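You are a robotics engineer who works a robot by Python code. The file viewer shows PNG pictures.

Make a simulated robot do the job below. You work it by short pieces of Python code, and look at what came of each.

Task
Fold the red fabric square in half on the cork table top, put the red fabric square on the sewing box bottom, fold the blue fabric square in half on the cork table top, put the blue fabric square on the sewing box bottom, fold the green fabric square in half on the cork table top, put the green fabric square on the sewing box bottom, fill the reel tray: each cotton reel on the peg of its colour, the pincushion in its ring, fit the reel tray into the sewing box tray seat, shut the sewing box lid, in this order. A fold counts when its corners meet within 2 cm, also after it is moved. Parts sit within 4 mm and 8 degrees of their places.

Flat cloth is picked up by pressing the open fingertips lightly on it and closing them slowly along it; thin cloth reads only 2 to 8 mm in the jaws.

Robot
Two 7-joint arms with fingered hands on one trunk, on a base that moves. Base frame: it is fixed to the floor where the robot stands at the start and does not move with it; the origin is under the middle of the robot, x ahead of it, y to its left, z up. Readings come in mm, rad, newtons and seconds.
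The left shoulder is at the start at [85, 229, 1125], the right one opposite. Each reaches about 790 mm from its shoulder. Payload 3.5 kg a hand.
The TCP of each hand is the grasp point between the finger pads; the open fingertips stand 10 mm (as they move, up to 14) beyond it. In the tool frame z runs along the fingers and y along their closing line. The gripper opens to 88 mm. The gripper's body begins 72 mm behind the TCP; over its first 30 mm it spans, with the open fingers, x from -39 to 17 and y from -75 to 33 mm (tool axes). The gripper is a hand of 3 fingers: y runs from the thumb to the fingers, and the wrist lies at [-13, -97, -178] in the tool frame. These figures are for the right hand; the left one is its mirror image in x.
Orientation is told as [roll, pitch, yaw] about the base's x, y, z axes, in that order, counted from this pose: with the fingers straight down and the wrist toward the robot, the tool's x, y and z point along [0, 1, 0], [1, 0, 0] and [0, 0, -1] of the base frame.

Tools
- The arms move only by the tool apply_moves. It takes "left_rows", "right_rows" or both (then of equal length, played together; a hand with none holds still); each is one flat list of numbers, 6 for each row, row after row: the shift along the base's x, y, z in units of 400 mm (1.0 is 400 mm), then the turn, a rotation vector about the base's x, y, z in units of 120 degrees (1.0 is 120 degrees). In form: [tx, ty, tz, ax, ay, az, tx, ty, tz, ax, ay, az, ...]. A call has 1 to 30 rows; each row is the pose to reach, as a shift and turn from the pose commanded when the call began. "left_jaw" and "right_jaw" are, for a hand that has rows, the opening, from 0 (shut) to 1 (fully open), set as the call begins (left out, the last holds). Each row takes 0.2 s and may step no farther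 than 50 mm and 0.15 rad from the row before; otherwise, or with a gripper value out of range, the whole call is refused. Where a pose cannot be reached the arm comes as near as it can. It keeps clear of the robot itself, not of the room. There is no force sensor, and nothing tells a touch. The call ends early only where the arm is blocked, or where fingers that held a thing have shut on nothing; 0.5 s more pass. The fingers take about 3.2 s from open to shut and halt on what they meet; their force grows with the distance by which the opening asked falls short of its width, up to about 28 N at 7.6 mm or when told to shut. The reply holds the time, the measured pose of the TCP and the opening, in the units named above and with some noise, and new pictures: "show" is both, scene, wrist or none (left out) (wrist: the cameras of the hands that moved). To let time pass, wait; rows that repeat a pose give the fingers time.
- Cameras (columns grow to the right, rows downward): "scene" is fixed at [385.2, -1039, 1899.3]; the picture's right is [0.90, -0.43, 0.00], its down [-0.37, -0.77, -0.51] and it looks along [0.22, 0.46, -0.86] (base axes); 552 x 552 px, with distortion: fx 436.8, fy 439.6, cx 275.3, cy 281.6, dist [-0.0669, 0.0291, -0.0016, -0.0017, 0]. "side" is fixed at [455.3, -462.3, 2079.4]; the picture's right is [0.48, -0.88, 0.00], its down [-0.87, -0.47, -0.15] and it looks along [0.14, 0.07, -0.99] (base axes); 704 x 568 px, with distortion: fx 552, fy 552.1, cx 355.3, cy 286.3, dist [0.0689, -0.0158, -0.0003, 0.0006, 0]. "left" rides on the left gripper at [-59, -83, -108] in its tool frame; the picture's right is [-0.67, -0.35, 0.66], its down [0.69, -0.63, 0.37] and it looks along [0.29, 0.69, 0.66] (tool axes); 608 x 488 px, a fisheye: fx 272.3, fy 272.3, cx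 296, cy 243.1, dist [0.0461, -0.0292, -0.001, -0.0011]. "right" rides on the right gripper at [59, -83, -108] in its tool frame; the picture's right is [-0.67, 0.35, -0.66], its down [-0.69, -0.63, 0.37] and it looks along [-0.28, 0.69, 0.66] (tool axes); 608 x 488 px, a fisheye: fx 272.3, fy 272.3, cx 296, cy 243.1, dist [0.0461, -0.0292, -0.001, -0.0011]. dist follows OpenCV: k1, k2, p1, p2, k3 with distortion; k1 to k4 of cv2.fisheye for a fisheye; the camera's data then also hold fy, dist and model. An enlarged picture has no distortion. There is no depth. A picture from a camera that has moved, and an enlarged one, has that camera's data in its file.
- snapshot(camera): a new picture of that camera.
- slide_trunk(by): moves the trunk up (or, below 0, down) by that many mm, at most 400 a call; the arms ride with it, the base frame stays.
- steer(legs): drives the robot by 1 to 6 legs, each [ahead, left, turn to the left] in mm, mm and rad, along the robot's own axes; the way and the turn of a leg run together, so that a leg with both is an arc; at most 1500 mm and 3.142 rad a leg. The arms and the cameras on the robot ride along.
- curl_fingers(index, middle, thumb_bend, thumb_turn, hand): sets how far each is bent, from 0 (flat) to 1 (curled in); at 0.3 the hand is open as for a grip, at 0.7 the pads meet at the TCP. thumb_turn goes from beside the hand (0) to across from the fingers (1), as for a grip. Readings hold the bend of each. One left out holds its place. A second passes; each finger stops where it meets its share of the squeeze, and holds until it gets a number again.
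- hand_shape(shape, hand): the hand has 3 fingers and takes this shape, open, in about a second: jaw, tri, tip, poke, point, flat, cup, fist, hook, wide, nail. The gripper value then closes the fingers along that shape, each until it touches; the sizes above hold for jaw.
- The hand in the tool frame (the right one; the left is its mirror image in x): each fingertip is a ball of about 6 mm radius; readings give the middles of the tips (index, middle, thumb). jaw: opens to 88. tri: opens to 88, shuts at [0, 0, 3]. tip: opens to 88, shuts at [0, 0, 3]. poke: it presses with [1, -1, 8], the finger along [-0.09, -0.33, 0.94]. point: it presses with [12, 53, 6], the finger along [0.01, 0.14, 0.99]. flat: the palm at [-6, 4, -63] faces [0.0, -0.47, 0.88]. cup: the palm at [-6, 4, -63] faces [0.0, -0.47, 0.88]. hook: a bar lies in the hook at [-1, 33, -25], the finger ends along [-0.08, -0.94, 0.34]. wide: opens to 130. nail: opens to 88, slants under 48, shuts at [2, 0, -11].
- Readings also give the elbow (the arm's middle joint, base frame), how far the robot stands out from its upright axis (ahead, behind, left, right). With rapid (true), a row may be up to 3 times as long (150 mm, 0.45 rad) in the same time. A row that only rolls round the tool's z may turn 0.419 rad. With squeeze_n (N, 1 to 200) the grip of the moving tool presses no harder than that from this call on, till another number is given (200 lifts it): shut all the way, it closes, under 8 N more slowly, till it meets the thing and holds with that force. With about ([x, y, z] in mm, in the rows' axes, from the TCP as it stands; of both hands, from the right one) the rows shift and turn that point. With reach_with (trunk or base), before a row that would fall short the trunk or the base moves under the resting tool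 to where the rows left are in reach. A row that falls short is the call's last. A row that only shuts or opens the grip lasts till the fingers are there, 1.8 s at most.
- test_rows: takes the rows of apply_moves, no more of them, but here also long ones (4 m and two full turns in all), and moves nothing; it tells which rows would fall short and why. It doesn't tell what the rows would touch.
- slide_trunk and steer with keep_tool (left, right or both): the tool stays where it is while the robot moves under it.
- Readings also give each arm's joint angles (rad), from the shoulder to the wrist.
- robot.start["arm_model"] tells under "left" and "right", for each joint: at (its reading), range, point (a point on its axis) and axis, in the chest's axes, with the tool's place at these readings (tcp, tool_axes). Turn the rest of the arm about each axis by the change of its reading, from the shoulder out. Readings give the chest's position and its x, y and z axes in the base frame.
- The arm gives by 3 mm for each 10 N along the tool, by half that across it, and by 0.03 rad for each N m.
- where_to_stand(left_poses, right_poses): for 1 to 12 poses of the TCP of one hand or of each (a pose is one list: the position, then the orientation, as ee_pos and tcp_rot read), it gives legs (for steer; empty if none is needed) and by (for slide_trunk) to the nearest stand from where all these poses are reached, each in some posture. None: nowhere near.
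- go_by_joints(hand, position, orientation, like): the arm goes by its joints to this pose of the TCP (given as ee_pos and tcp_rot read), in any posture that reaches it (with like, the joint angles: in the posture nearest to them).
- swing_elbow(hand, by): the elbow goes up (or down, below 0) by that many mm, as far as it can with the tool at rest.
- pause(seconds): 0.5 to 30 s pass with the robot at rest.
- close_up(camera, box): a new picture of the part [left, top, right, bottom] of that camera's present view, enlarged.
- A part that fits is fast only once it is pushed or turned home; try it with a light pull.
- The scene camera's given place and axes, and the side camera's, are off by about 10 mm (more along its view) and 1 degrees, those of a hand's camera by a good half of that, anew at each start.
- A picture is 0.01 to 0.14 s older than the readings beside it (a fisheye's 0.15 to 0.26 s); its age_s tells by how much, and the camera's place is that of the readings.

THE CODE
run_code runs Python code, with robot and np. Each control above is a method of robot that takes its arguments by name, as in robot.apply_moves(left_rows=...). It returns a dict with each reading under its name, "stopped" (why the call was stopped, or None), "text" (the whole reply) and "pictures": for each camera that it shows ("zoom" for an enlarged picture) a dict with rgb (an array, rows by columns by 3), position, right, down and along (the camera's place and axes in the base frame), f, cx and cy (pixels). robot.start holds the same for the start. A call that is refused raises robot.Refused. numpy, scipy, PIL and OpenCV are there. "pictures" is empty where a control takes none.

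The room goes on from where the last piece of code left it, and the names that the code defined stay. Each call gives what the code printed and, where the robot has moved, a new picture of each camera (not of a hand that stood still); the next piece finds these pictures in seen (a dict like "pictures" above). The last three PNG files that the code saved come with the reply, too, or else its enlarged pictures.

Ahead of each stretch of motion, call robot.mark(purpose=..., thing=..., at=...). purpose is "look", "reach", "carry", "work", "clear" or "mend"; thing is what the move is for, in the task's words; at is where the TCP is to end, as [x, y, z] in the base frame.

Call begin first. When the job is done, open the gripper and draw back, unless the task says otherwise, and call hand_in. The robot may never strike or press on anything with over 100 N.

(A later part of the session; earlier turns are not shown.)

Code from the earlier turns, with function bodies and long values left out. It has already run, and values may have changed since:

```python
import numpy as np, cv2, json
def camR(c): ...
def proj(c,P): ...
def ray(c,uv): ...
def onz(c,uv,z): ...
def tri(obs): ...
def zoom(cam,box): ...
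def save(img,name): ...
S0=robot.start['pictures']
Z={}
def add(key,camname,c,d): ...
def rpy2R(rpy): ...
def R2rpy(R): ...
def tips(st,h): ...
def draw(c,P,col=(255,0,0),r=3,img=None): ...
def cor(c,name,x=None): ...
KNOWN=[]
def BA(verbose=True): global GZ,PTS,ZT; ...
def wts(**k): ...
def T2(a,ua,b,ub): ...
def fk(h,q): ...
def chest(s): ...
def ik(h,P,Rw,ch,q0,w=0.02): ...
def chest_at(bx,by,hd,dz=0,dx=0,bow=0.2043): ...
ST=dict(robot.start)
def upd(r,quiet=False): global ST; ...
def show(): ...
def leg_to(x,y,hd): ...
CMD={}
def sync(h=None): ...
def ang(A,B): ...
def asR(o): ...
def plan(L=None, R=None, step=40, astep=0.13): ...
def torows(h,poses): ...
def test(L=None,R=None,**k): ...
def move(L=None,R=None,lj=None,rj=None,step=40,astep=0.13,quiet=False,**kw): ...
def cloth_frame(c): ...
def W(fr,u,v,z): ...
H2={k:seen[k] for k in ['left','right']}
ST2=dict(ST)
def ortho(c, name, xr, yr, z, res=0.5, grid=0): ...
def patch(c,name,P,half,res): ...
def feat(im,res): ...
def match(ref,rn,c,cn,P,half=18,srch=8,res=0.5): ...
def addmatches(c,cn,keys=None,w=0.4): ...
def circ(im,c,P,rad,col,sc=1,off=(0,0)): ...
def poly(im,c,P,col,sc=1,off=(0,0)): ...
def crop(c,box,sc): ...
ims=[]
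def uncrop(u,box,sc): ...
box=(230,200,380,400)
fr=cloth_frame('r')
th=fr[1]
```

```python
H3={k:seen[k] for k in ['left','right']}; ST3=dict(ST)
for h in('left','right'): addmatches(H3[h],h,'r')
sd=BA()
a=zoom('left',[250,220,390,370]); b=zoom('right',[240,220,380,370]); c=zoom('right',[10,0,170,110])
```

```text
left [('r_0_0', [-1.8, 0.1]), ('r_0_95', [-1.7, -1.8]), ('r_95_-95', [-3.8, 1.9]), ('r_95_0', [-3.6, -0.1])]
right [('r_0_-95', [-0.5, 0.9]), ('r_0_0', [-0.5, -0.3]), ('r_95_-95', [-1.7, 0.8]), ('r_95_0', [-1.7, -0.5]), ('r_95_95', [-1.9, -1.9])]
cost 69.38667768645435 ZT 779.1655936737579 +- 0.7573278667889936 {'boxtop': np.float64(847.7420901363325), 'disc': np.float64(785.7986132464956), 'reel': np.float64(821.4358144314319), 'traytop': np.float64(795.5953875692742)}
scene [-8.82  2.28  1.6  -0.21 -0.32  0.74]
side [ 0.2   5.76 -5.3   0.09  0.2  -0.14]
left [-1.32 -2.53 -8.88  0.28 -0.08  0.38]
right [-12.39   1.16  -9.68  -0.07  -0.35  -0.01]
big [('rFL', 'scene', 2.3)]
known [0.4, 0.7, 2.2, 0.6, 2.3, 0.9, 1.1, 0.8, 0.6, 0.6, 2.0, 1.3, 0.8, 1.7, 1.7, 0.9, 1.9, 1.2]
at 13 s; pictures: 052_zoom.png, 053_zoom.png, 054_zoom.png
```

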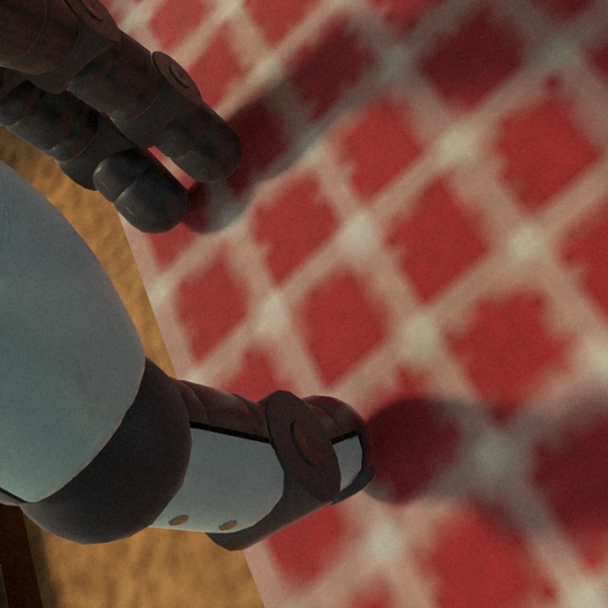

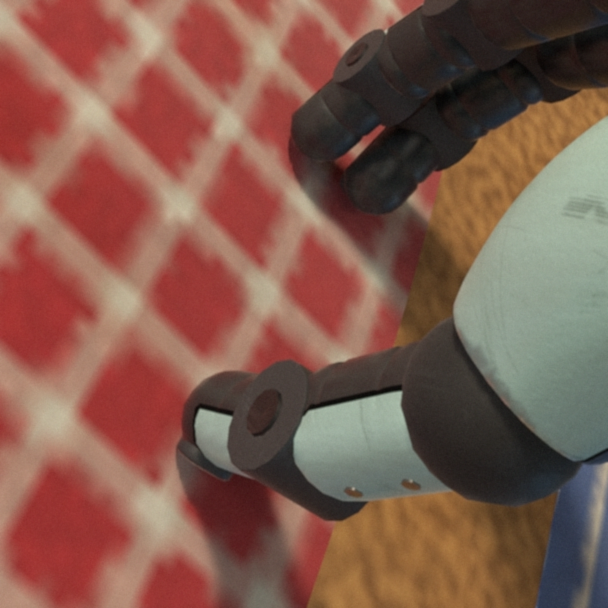

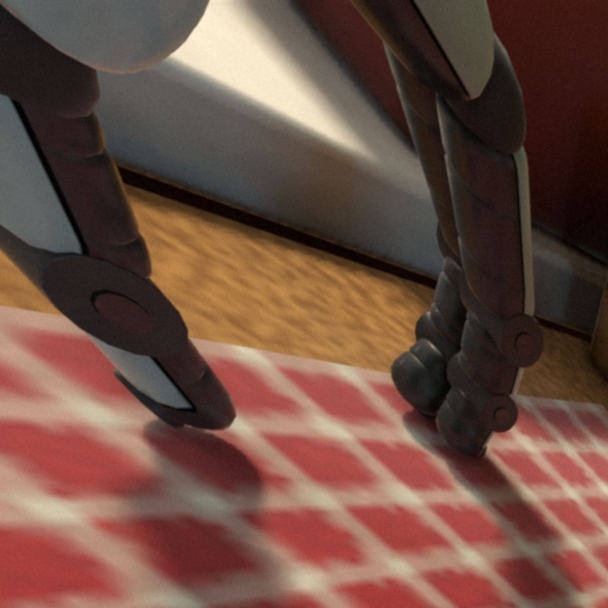

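```python
CMD['left']=(CMD['left'][0]+[-0.9,1.5,1.4],CMD['left'][1])
move(L=[(W(fr,0,98,785),None,3)],R=[(W(fr,0,-98,785),None,3)])
a=zoom('left',[250,220,390,370]); b=zoom('left',[440,0,600,120]); c=zoom('right',[10,0,170,110])
```

```text
left err [-0.63  0.42  4.9 ] ang 0.006
right err [-0.29  0.11  5.  ] ang 0.007
MSG ["left joints allow a turn about the tool's z of: [4.189, -0.349]", "right joints allow a turn about the tool's z of: [0.524, -1.222]"]
left [569.6, -88.1, 789.9] [0.0, -0.005, 0.075] open 43.3 q [ 1.65  0.86 -1.83  2.26  1.06 -1.62  2.55] el [494.0, 168.0, 1106.0] tips [[-3.7, 28.6, 4.3], [10.1, 28.0, 2.5], [-0.2, -28.9, 2.4]]
right [584.0, -283.9, 790.0] [0.0, -0.007, 0.07] open 43.7 q [ 1.34  0.89 -1.49  2.24  1.06 -1.77  2.32] el [505.0, -582.0, 1037.0] tips [[4.8, 27.9, 2.6], [-9.5, 27.8, 3.1], [-0.7, -29.4, 1.0]]
t 14.5 base [144.2, -208.9, 0.045] chest [174.5, -207.5, 1098.8] [ 0.98  0.05 -0.2 ] [-178.0, 277.0]
at 14 s; pictures: scene, side, 056_zoom.png, 057_zoom.png, 058_zoom.png
```

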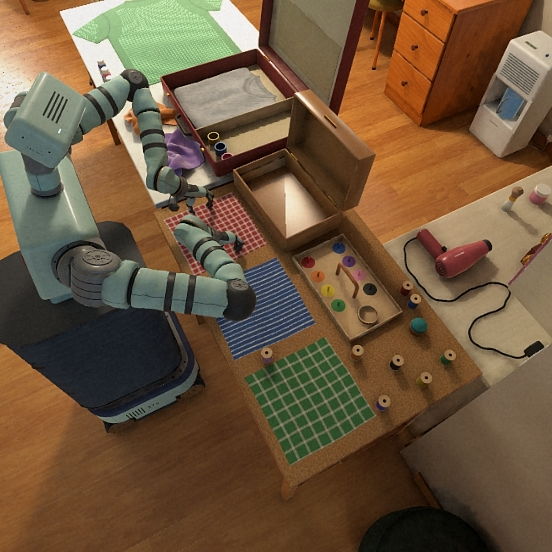

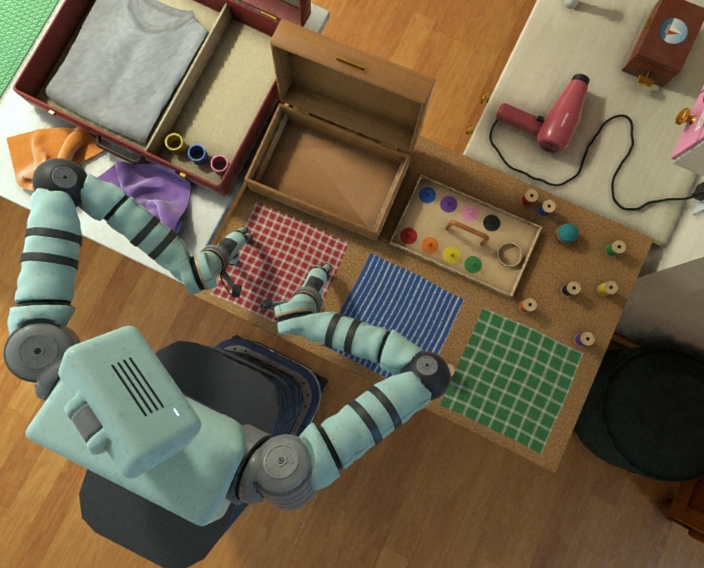

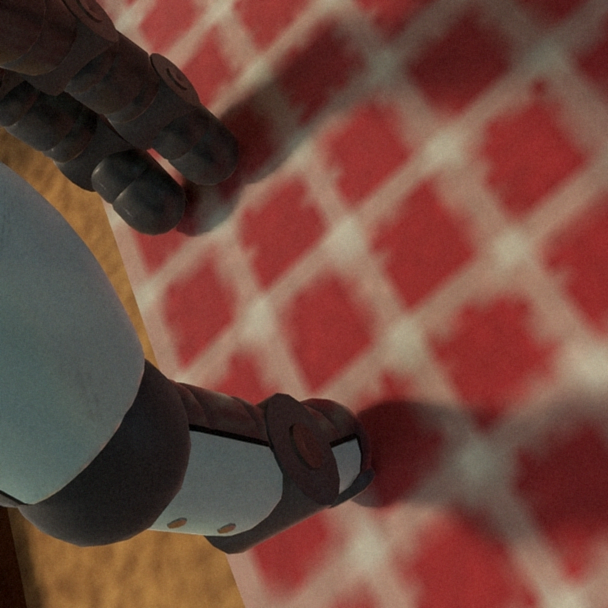

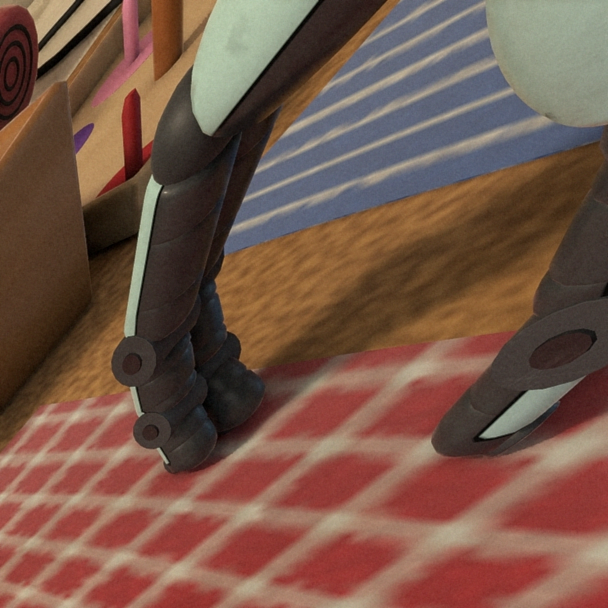

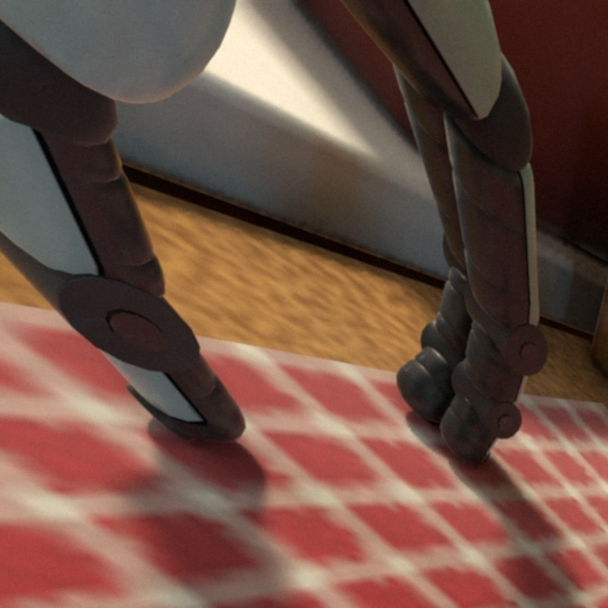

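```python
robot.mark(purpose='work',thing='red fabric square',at=list(W(fr,0,98,788)))
def hold(n): return [(None,None)]*n
move(L=[(W(fr,0,98,788),None)]+hold(9),R=[(W(fr,0,-98,788),None)]+hold(9),lj=0,rj=0)
a=zoom('left',[230,200,400,380]); b=zoom('left',[440,0,600,120]); c=zoom('right',[10,0,170,110])
```

```text
left err [ 0.87 -0.58  1.9 ] ang 0.004
right err [ 0.31 -0.09  1.4 ] ang 0.006
MSG ["left joints allow a turn about the tool's z of: [4.189, -0.349]", "right joints allow a turn about the tool's z of: [0.349, -1.047]"]
left [571.1, -89.1, 789.9] [0.002, -0.003, 0.072] open 18.6 q [ 1.65  0.86 -1.83  2.26  1.06 -1.63  2.55] el [494.0, 168.0, 1106.0] tips [[-5.3, 15.2, 2.5], [8.6, 1.5, 2.9], [-1.3, -21.1, 2.5]]
right [584.6, -284.1, 789.4] [0.0, -0.004, 0.068] open 8.4 q [ 1.34  0.88 -1.49  2.25  1.06 -1.78  2.32] el [505.0, -582.0, 1037.0] tips [[2.2, 11.0, 2.3], [-8.7, 5.8, 3.0], [1.5, -2.4, -1.6]]
t 17.0 base [144.2, -208.9, 0.045] chest [177.7, -208.2, 1098.3] [ 0.98  0.05 -0.2 ] [-178.0, 277.0]
at 18 s; pictures: scene, right, left, side, 061_zoom.png, 062_zoom.png, 063_zoom.png
```

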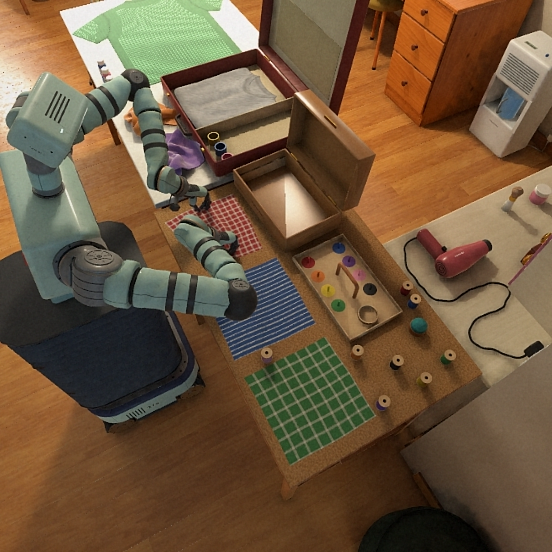

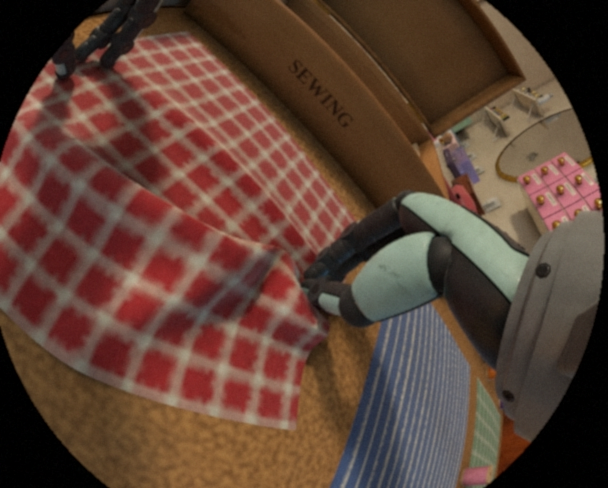

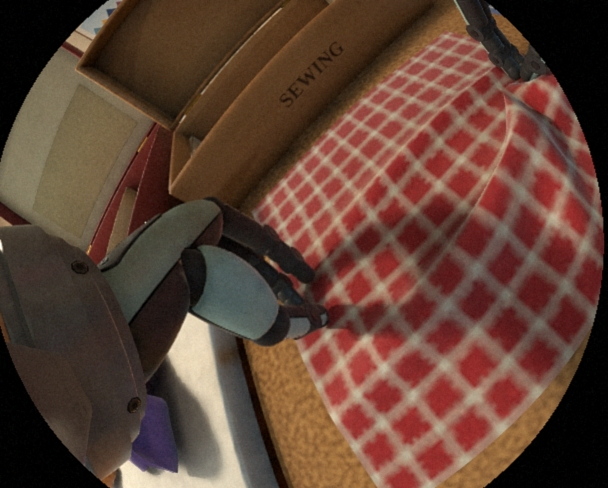

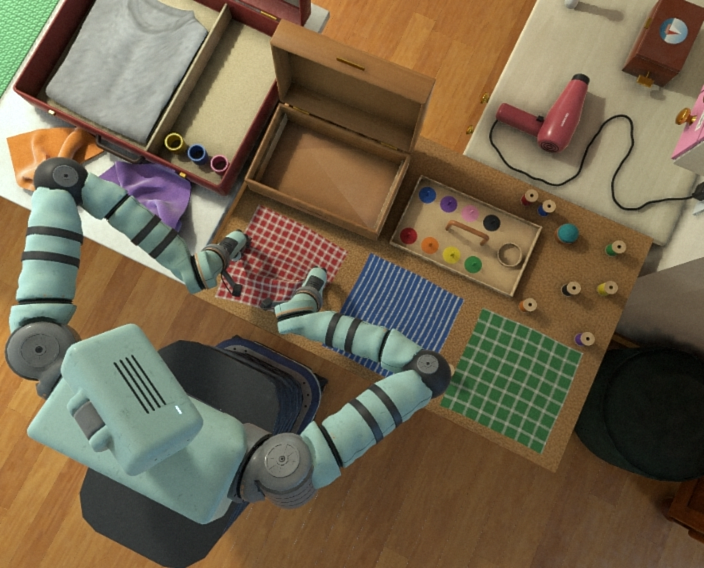

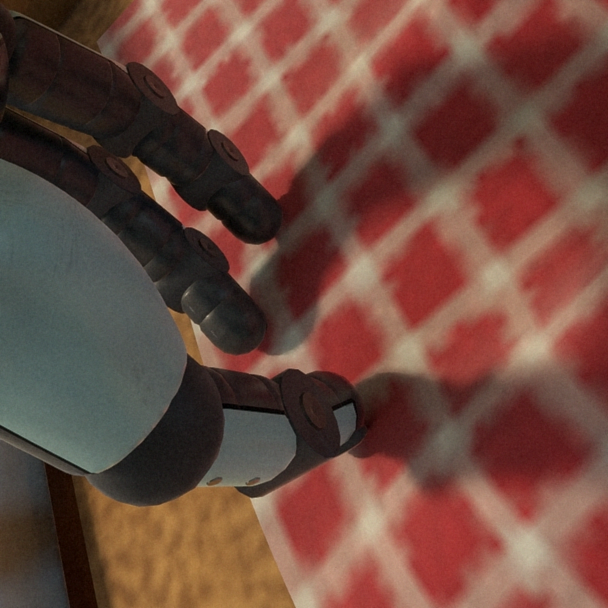

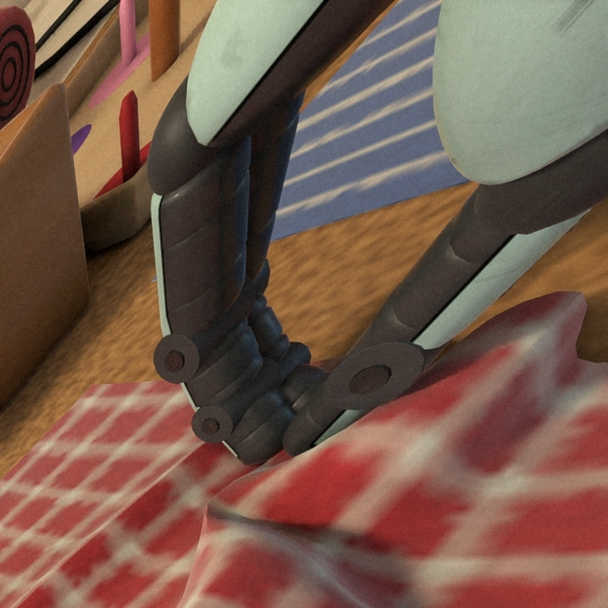

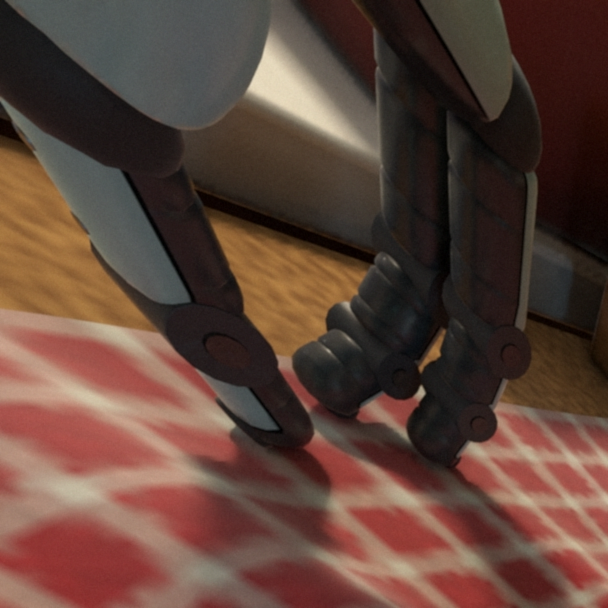

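```python
print(ST['left_bend'],ST['right_bend'])
a=zoom('right',[200,190,400,390]); b=zoom('left',[430,10,608,200]); c=zoom('side',[200,195,360,345])
```

```text
[0.61, 0.71, 0.55, 1.0] [0.68, 0.7, 0.68, 1.0]
at 18 s; pictures: 065_zoom.png, 066_zoom.png, 067_zoom.png
```

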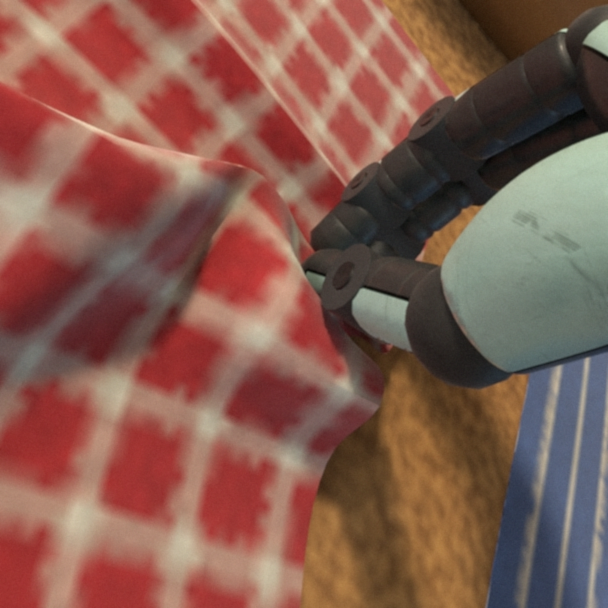

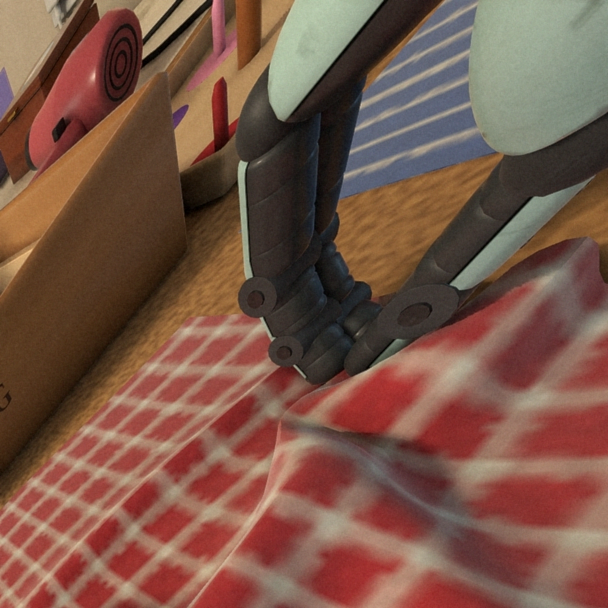

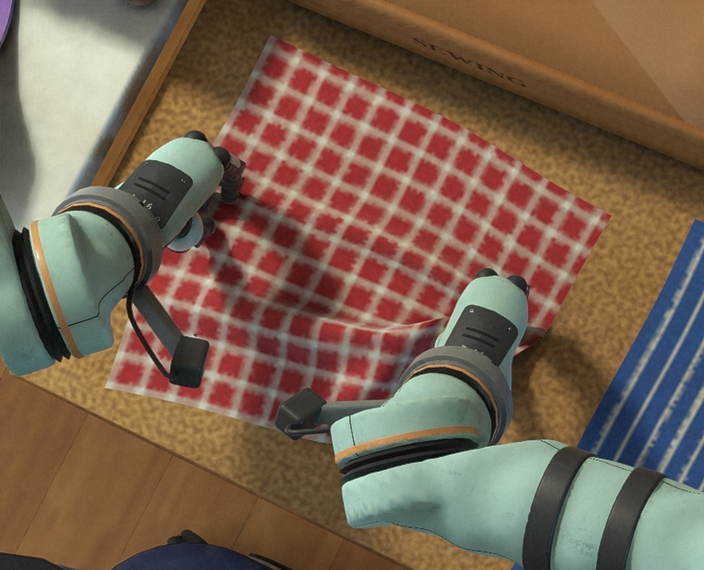

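```python
move(L=[(W(fr,0,98,790.5),None)]+hold(5),lj=0)
print(ST['left_bend'],ST['right_bend'])
a=zoom('left',[230,200,400,380]); b=zoom('right',[10,0,170,110]); c=zoom('side',[200,195,360,345])
```

```text
left err [-0.33 -0.08 -0.2 ] ang 0.001
MSG ["left joints allow a turn about the tool's z of: [4.189, -0.349]"]
left [569.9, -88.6, 790.3] [0.0, 0.0, 0.073] open 0.0 q [ 1.65  0.86 -1.83  2.27  1.07 -1.63  2.56] el [494.0, 168.0, 1107.0] tips [[-6.3, 5.1, 1.8], [8.9, -7.2, -0.8], [0.6, 8.5, -1.3]]
right [584.7, -283.4, 789.7] [0.0, -0.004, 0.07] open 5.3 q [ 1.35  0.88 -1.49  2.25  1.06 -1.78  2.32] el [506.0, -582.0, 1037.0] tips [[3.0, 10.1, 1.5], [-6.5, 3.0, 2.6], [1.3, -2.8, -0.1]]
t 19.5 base [144.2, -208.9, 0.045] chest [177.7, -207.7, 1098.3] [ 0.98  0.05 -0.2 ] [-178.0, 277.0]
[0.71, 0.75, 0.7, 1.0] [0.68, 0.71, 0.68, 1.0]
at 20 s; pictures: scene, left, side, 069_zoom.png, 070_zoom.png, 071_zoom.png
```

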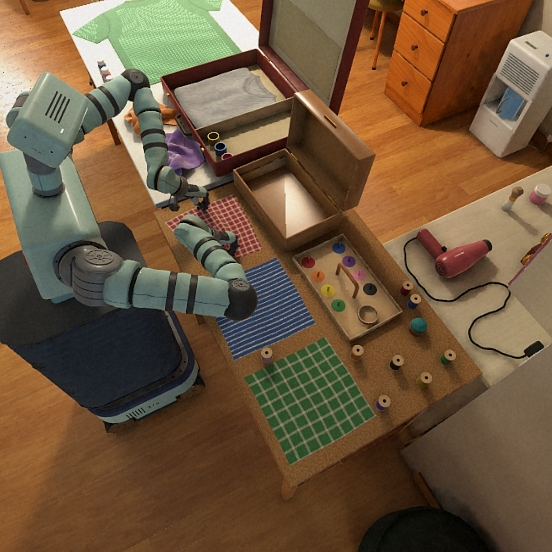

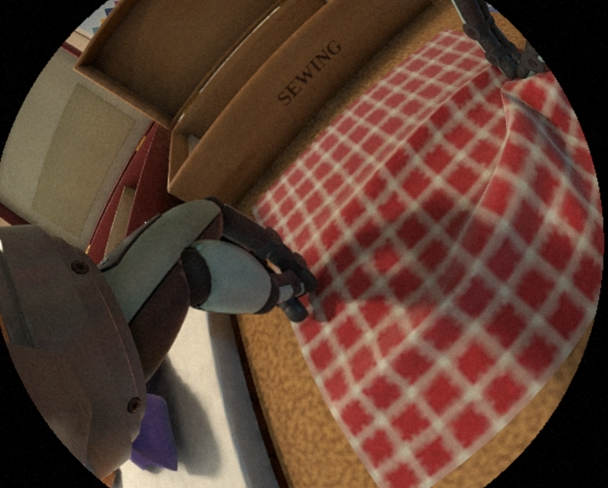

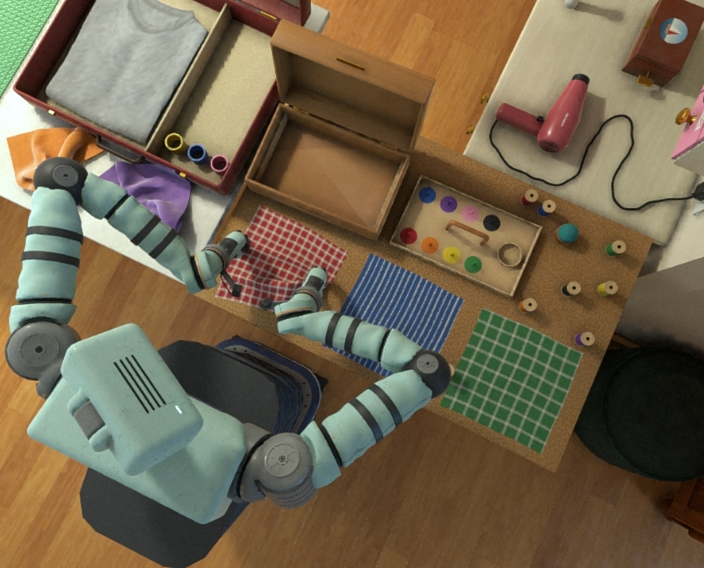

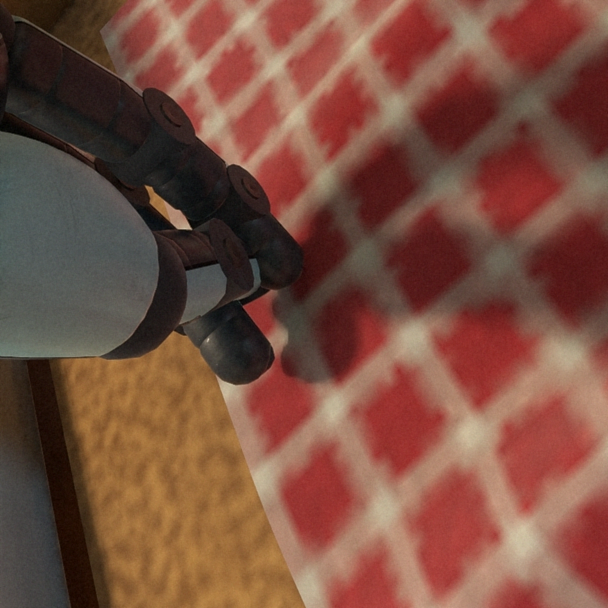

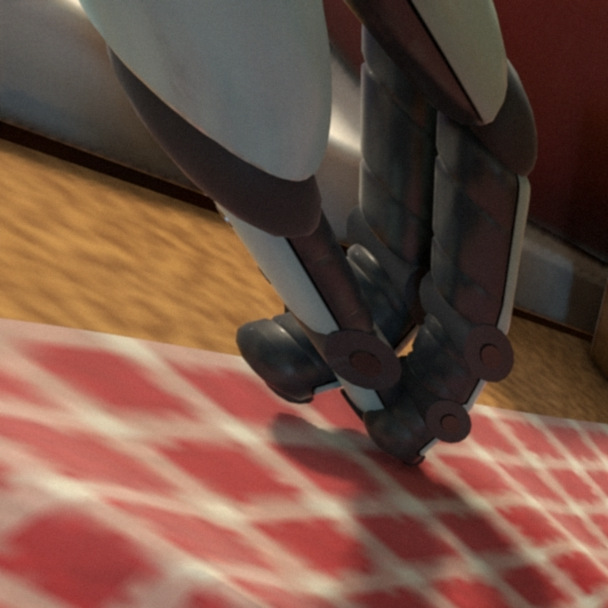

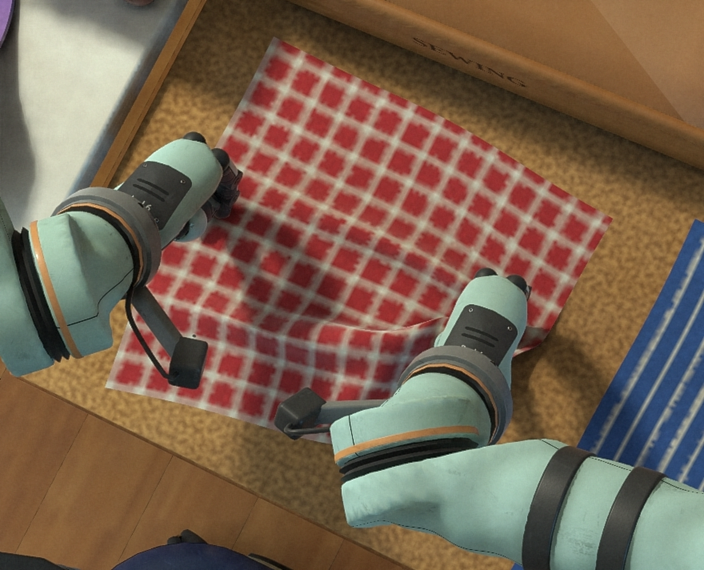

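```python
ZT_prior=(779.5,0.4)
def snap(cam): return robot.snapshot(camera=cam)['pictures'][cam]
cr=snap('right'); cl=snap('left')
xr=(410,760);yr=(-380,-20)
ims=[ortho(k,n,xr,yr,ZT+1,0.8,50) for k,n in [(Z['side_a'],'side'),(c,'side'),(cl,'left'),(cr,'right')]]
save(np.vstack([np.hstack(ims[:2]),np.hstack(ims[2:])]),'a0.png')
a=zoom('scene',[160,175,280,285]); save(a['rgb'],'a1.png')
a=zoom('right',[250,230,370,350]); save(a['rgb'],'a2.png')
```

```text
at 20 s; pictures: a0.png, a1.png, a2.png
```

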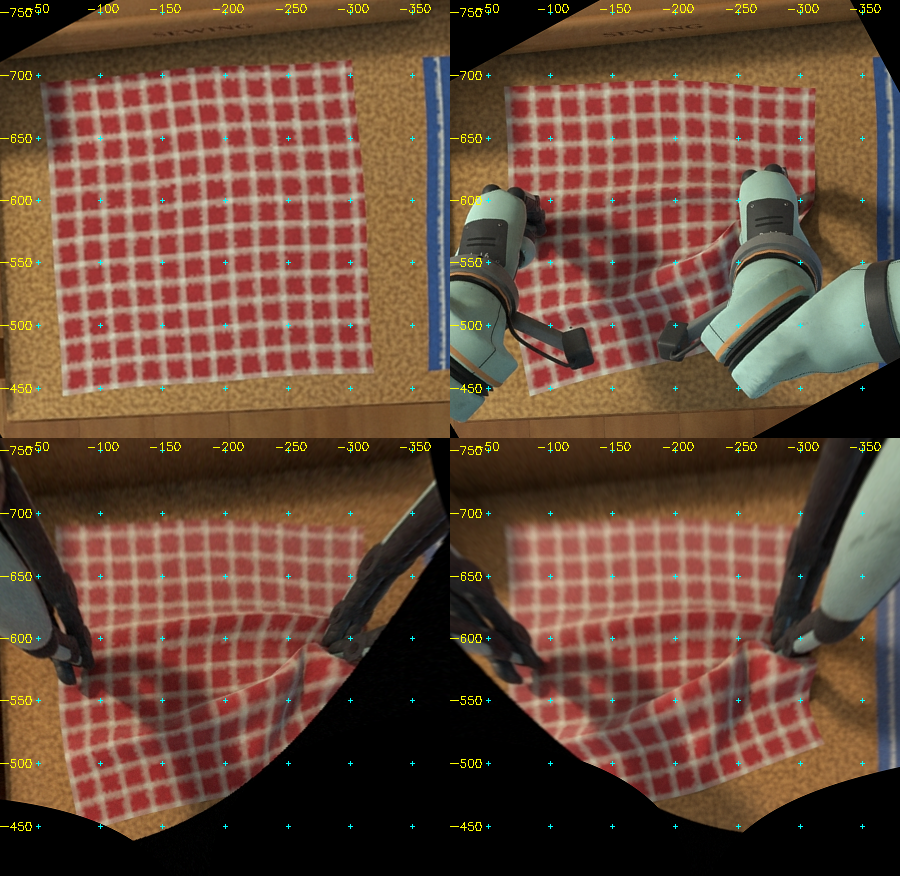

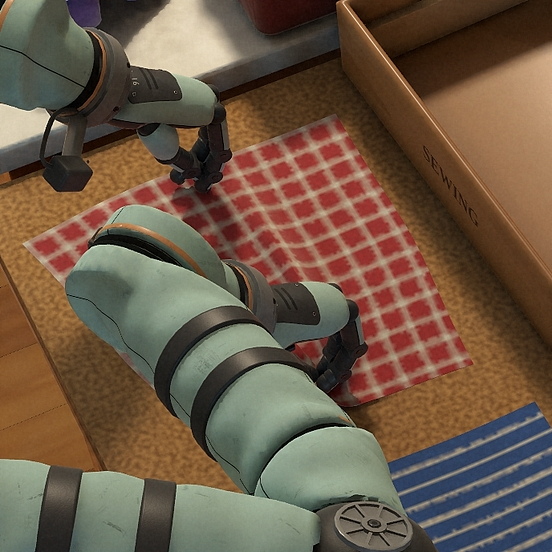

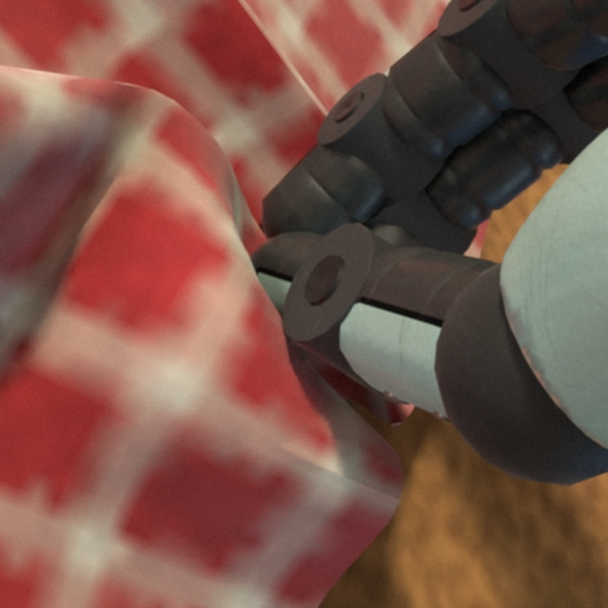

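```python
robot.mark(purpose='mend',thing='red fabric square',at=list(W(fr,0,86,805)))
move(L=[(W(fr,0,96,800),None,5),(W(fr,0,86,808),None,4)]+hold(6),R=[(W(fr,0,-98,797),None,5),(W(fr,0,-98,815),None,5)]+hold(6),lj=0.75)
print(ST['left_bend'],ST['right_bend'])
a=zoom('right',[200,190,400,390]); b=zoom('left',[430,0,608,190]); c=zoom('side',[200,195,360,345])
```

```text
left err [ 0.01 -0.22 -0.2 ] ang 0.001
right err [-0.29 -0.29  0.2 ] ang 0.005
MSG ["left joints allow a turn about the tool's z of: [4.014, -0.349]", "right joints allow a turn about the tool's z of: [0.349, -1.047]"]
left [571.1, -100.7, 807.8] [0.0, 0.0, 0.073] open 68.0 q [ 1.71  0.84 -1.81  2.28  1.15 -1.65  2.57] el [499.0, 157.0, 1122.0] tips [[-5.5, 38.7, 4.3], [10.2, 38.8, 2.7], [-0.7, -40.4, 3.5]]
right [584.0, -284.3, 815.2] [0.002, -0.002, 0.068] open 5.1 q [ 1.41  0.92 -1.48  2.29  1.16 -1.8   2.34] el [509.0, -583.0, 1058.0] tips [[3.0, 10.1, 1.5], [-7.8, 3.8, 3.2], [1.3, -2.8, -0.1]]
t 22.1 base [144.2, -208.9, 0.045] chest [177.9, -208.1, 1098.1] [ 0.98  0.05 -0.2 ] [-178.0, 277.0]
[0.4, 0.4, 0.38, 0.99] [0.68, 0.71, 0.68, 1.0]
at 22 s; pictures: scene, right, left, side, 078_zoom.png, 079_zoom.png, 080_zoom.png
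```

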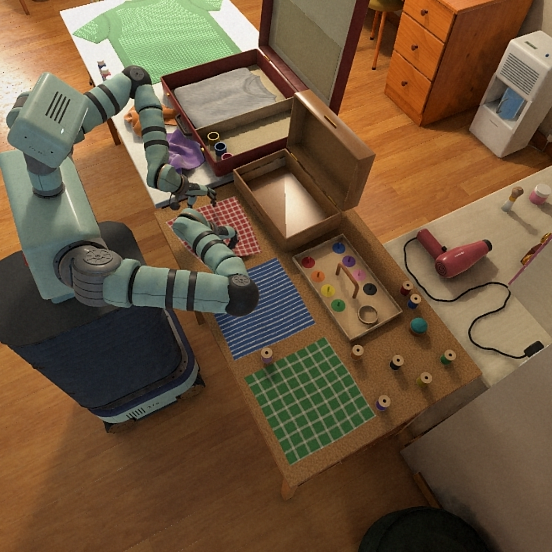

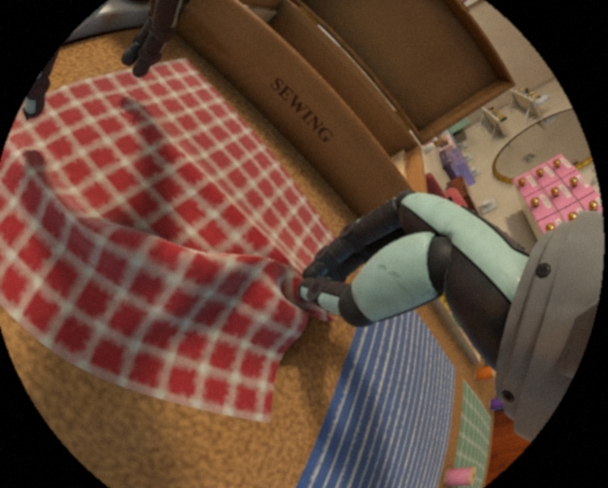

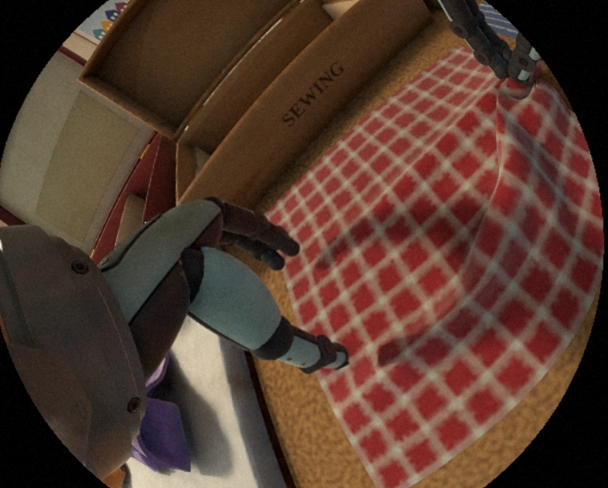

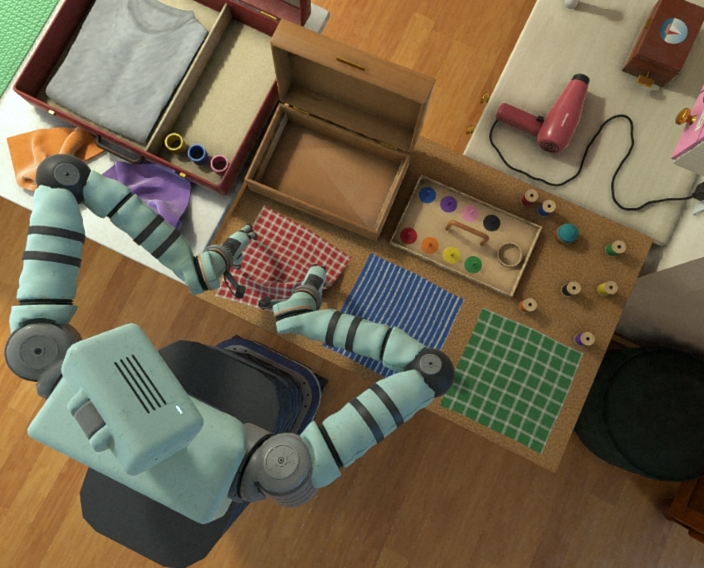

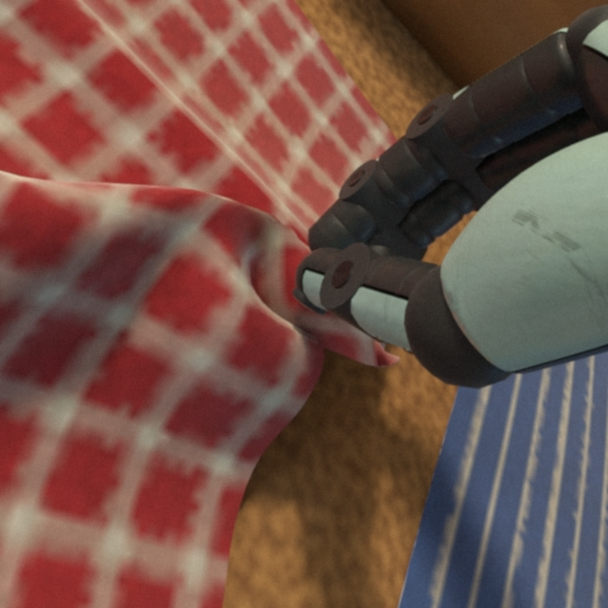

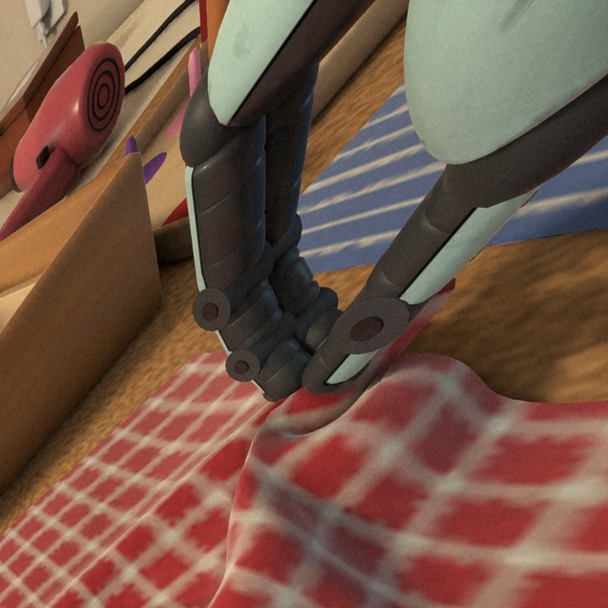

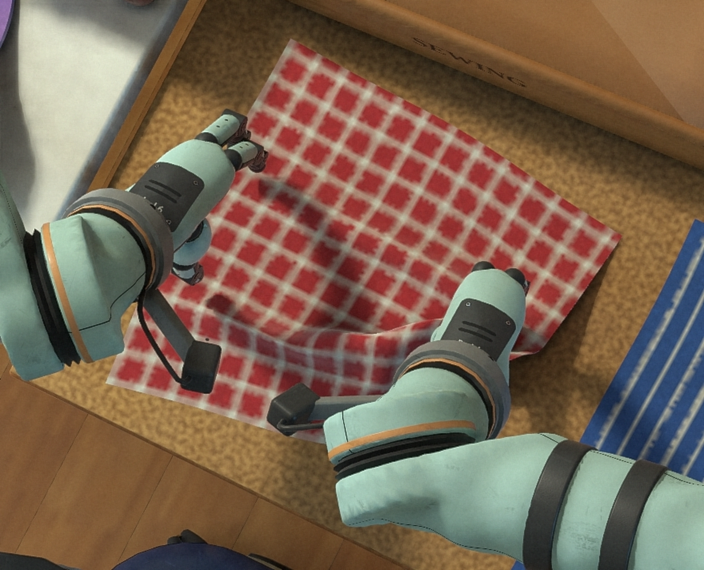

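```python
cs=cor(c,'side')
FL,NL=onz(cs,[(292,39),(106,382)],ZT+1); print(FL,NL,np.linalg.norm(FL-NL))
e=(FL-NL)[:2]; thl=np.arctan2(e[1],e[0]); m=(FL+NL)[:2]/2; print(thl,m)
fl=(m,thl)
robot.mark(purpose='mend',thing='red fabric square',at=list(W(fl,0,-30,789)))
move(L=[(W(fl,0,-30,796),[0,0,thl],6),(W(fl,0,-30,789),None,3.5)],quiet=False)
robot.mark(purpose='work',thing='red fabric square',at=list(W(fl,0,-30,789)))
move(L=hold(3),lj=0.4)
a=zoom('left',[230,200,400,380]); b=zoom('right',[10,0,190,130])
```

```text
[695.16 -74.43 780.17] [446.54 -82.82 780.17] 248.75584075615944
0.033729955648328834 [570.85 -78.62]
left err [ 0.44 -0.69  0.9 ] ang 0.005
MSG ["left joints allow a turn about the tool's z of: [3.84, -0.349]"]
left [572.3, -109.3, 789.9] [-0.002, -0.005, 0.033] open 68.0 q [ 1.67  0.8  -1.82  2.24  1.08 -1.62  2.54] el [502.0, 151.0, 1106.0] tips [[-5.5, 38.7, 4.3], [10.2, 38.8, 2.7], [-0.7, -40.4, 3.5]]
right [584.0, -284.3, 815.2] [0.002, -0.002, 0.068] open 5.1 q [ 1.41  0.92 -1.48  2.29  1.16 -1.8   2.34] el [509.0, -583.0, 1058.0] tips [[3.0, 10.1, 1.5], [-7.8, 3.8, 3.2], [1.3, -2.8, -0.1]]
t 23.4 base [144.2, -208.9, 0.045] chest [177.8, -208.0, 1098.1] [ 0.98  0.05 -0.2 ] [-178.0, 277.0]
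STOPPED: stopped in row 3 (left hand): the held thing left the tool; the commanded pose is now the measured one
t: 25.4
left_ee_pos: [571.2, -109.4, 790.0]
left_tcp_rot: [-0.002, -0.005, 0.035]
left_opening: 31.2
left_shape: jaw
left_bend: [0.55, 0.55, 0.55, 1.0]
left_fingertips: [[-5.1, 21.8, 3.4], [9.0, 23.1, 3.6], [-0.3, -21.7, 1.6]]
left_joint angles: [1.667, 0.805, -1.822, 2.238, 1.075, -1.623, 2.546]
left_elbow: [502.0, 152.0, 1105.0]
right_ee_pos: [583.6, -284.4, 815.5]
right_tcp_rot: [0.002, -0.002, 0.068]
right_opening: 5.1
right_shape: jaw
right_bend: [0.68, 0.71, 0.68, 1.0]
right_fingertips: [[3.0, 10.1, 1.5], [-7.8, 3.8, 3.2], [1.3, -2.8, -0.1]]
right_joint angles: [1.41, 0.915, -1.477, 2.293, 1.155, -1.801, 2.342]
right_elbow: [509.0, -583.0, 1058.0]
left joints allow a turn about the tool's z of: [3.84, -0.349]
trunk travel left (down, up): [-178.0, 276.0]
robot x, y, heading: [144.2, -208.9, 0.045]
stands out: [490.0, 260.0, 410.0, 460.0]
chest position: [177.3, -208.2, 1098.2]
chest axes: [[0.978, 0.046, -0.2036], [-0.047, 0.9989, 0.0002], [0.2034, 0.0093, 0.979]]
stopped in row 3 (left hand): the held thing left the tool; the commanded pose is now the measured one
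left err [0. 0. 0.] ang 0.000
left [571.2, -109.4, 790.0] [-0.002, -0.005, 0.035] open 31.2 q [ 1.67  0.8  -1.82  2.24  1.08 -1.62  2.55] el [502.0, 152.0, 1105.0] tips [[-5.1, 21.8, 3.4], [9.0, 23.1, 3.6], [-0.3, -21.7, 1.6]]
right [583.6, -284.4, 815.5] [0.002, -0.002, 0.068] open 5.1 q [ 1.41  0.92 -1.48  2.29  1.16 -1.8   2.34] el [509.0, -583.0, 1058.0] tips [[3.0, 10.1, 1.5], [-7.8, 3.8, 3.2], [1.3, -2.8, -0.1]]
t 25.4 base [144.2, -208.9, 0.045] chest [177.3, -208.2, 1098.2] [ 0.98  0.05 -0.2 ] [-178.0, 276.0]
at 26 s; pictures: scene, left, side, 084_zoom.png, 085_zoom.png
```

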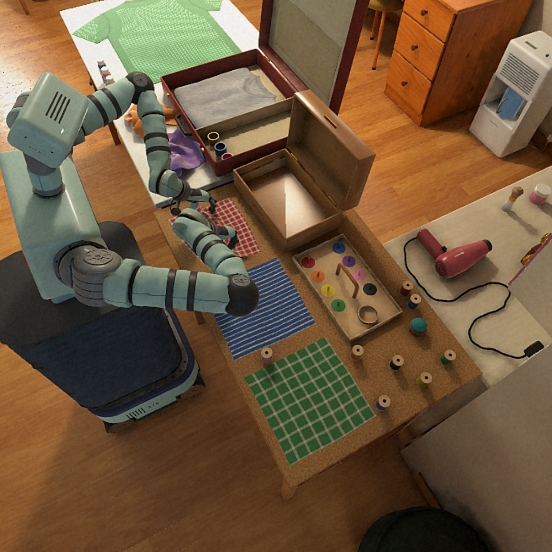

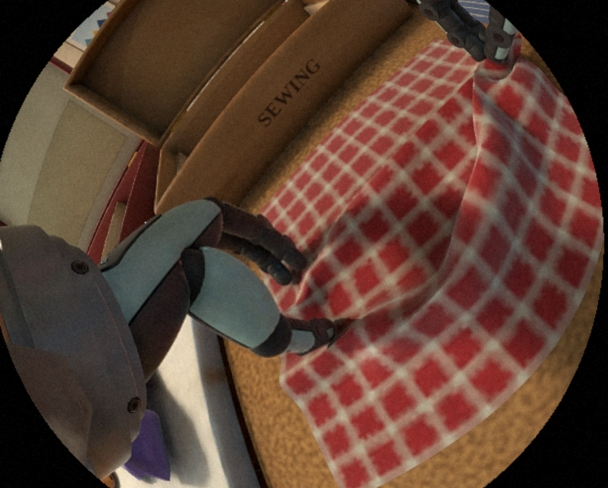

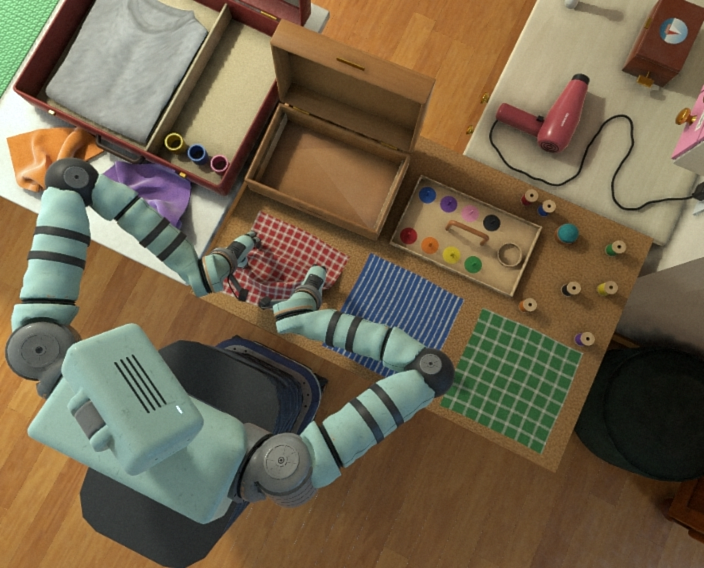

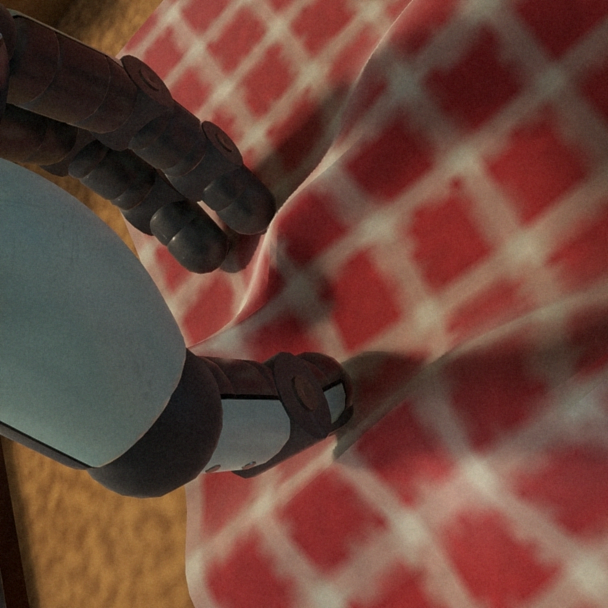

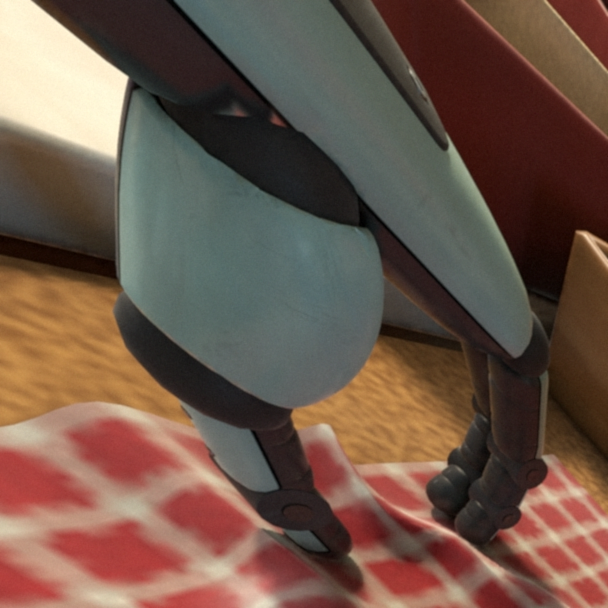

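```python
move(L=[(W(fl,0,-30,789),None)]+hold(5),lj=0)
print(ST['left_bend'])
a=zoom('left',[230,200,400,380]); b=zoom('right',[10,0,190,130]); c=zoom('side',[200,195,360,345])
```

```text
left err [-0.36 -0.19  1.1 ] ang 0.003
MSG ["left joints allow a turn about the tool's z of: [3.84, -0.349]"]
left [571.5, -108.8, 790.1] [-0.002, -0.002, 0.035] open 35.7 q [ 1.67  0.81 -1.82  2.24  1.08 -1.62  2.54] el [501.0, 152.0, 1106.0] tips [[-4.9, 22.8, 3.7], [9.0, 23.1, 3.6], [0.7, -23.9, 2.0]]
right [583.9, -284.5, 815.1] [0.002, -0.002, 0.068] open 5.1 q [ 1.41  0.92 -1.48  2.29  1.15 -1.8   2.34] el [509.0, -583.0, 1058.0] tips [[3.0, 10.1, 1.5], [-7.8, 3.8, 3.2], [1.3, -2.8, -0.1]]
t 27.6 base [144.2, -208.9, 0.045] chest [177.3, -208.3, 1098.1] [ 0.98  0.05 -0.2 ] [-178.0, 276.0]
[0.55, 0.54, 0.54, 1.0]
at 28 s; pictures: scene, side, 088_zoom.png, 089_zoom.png, 090_zoom.png
```

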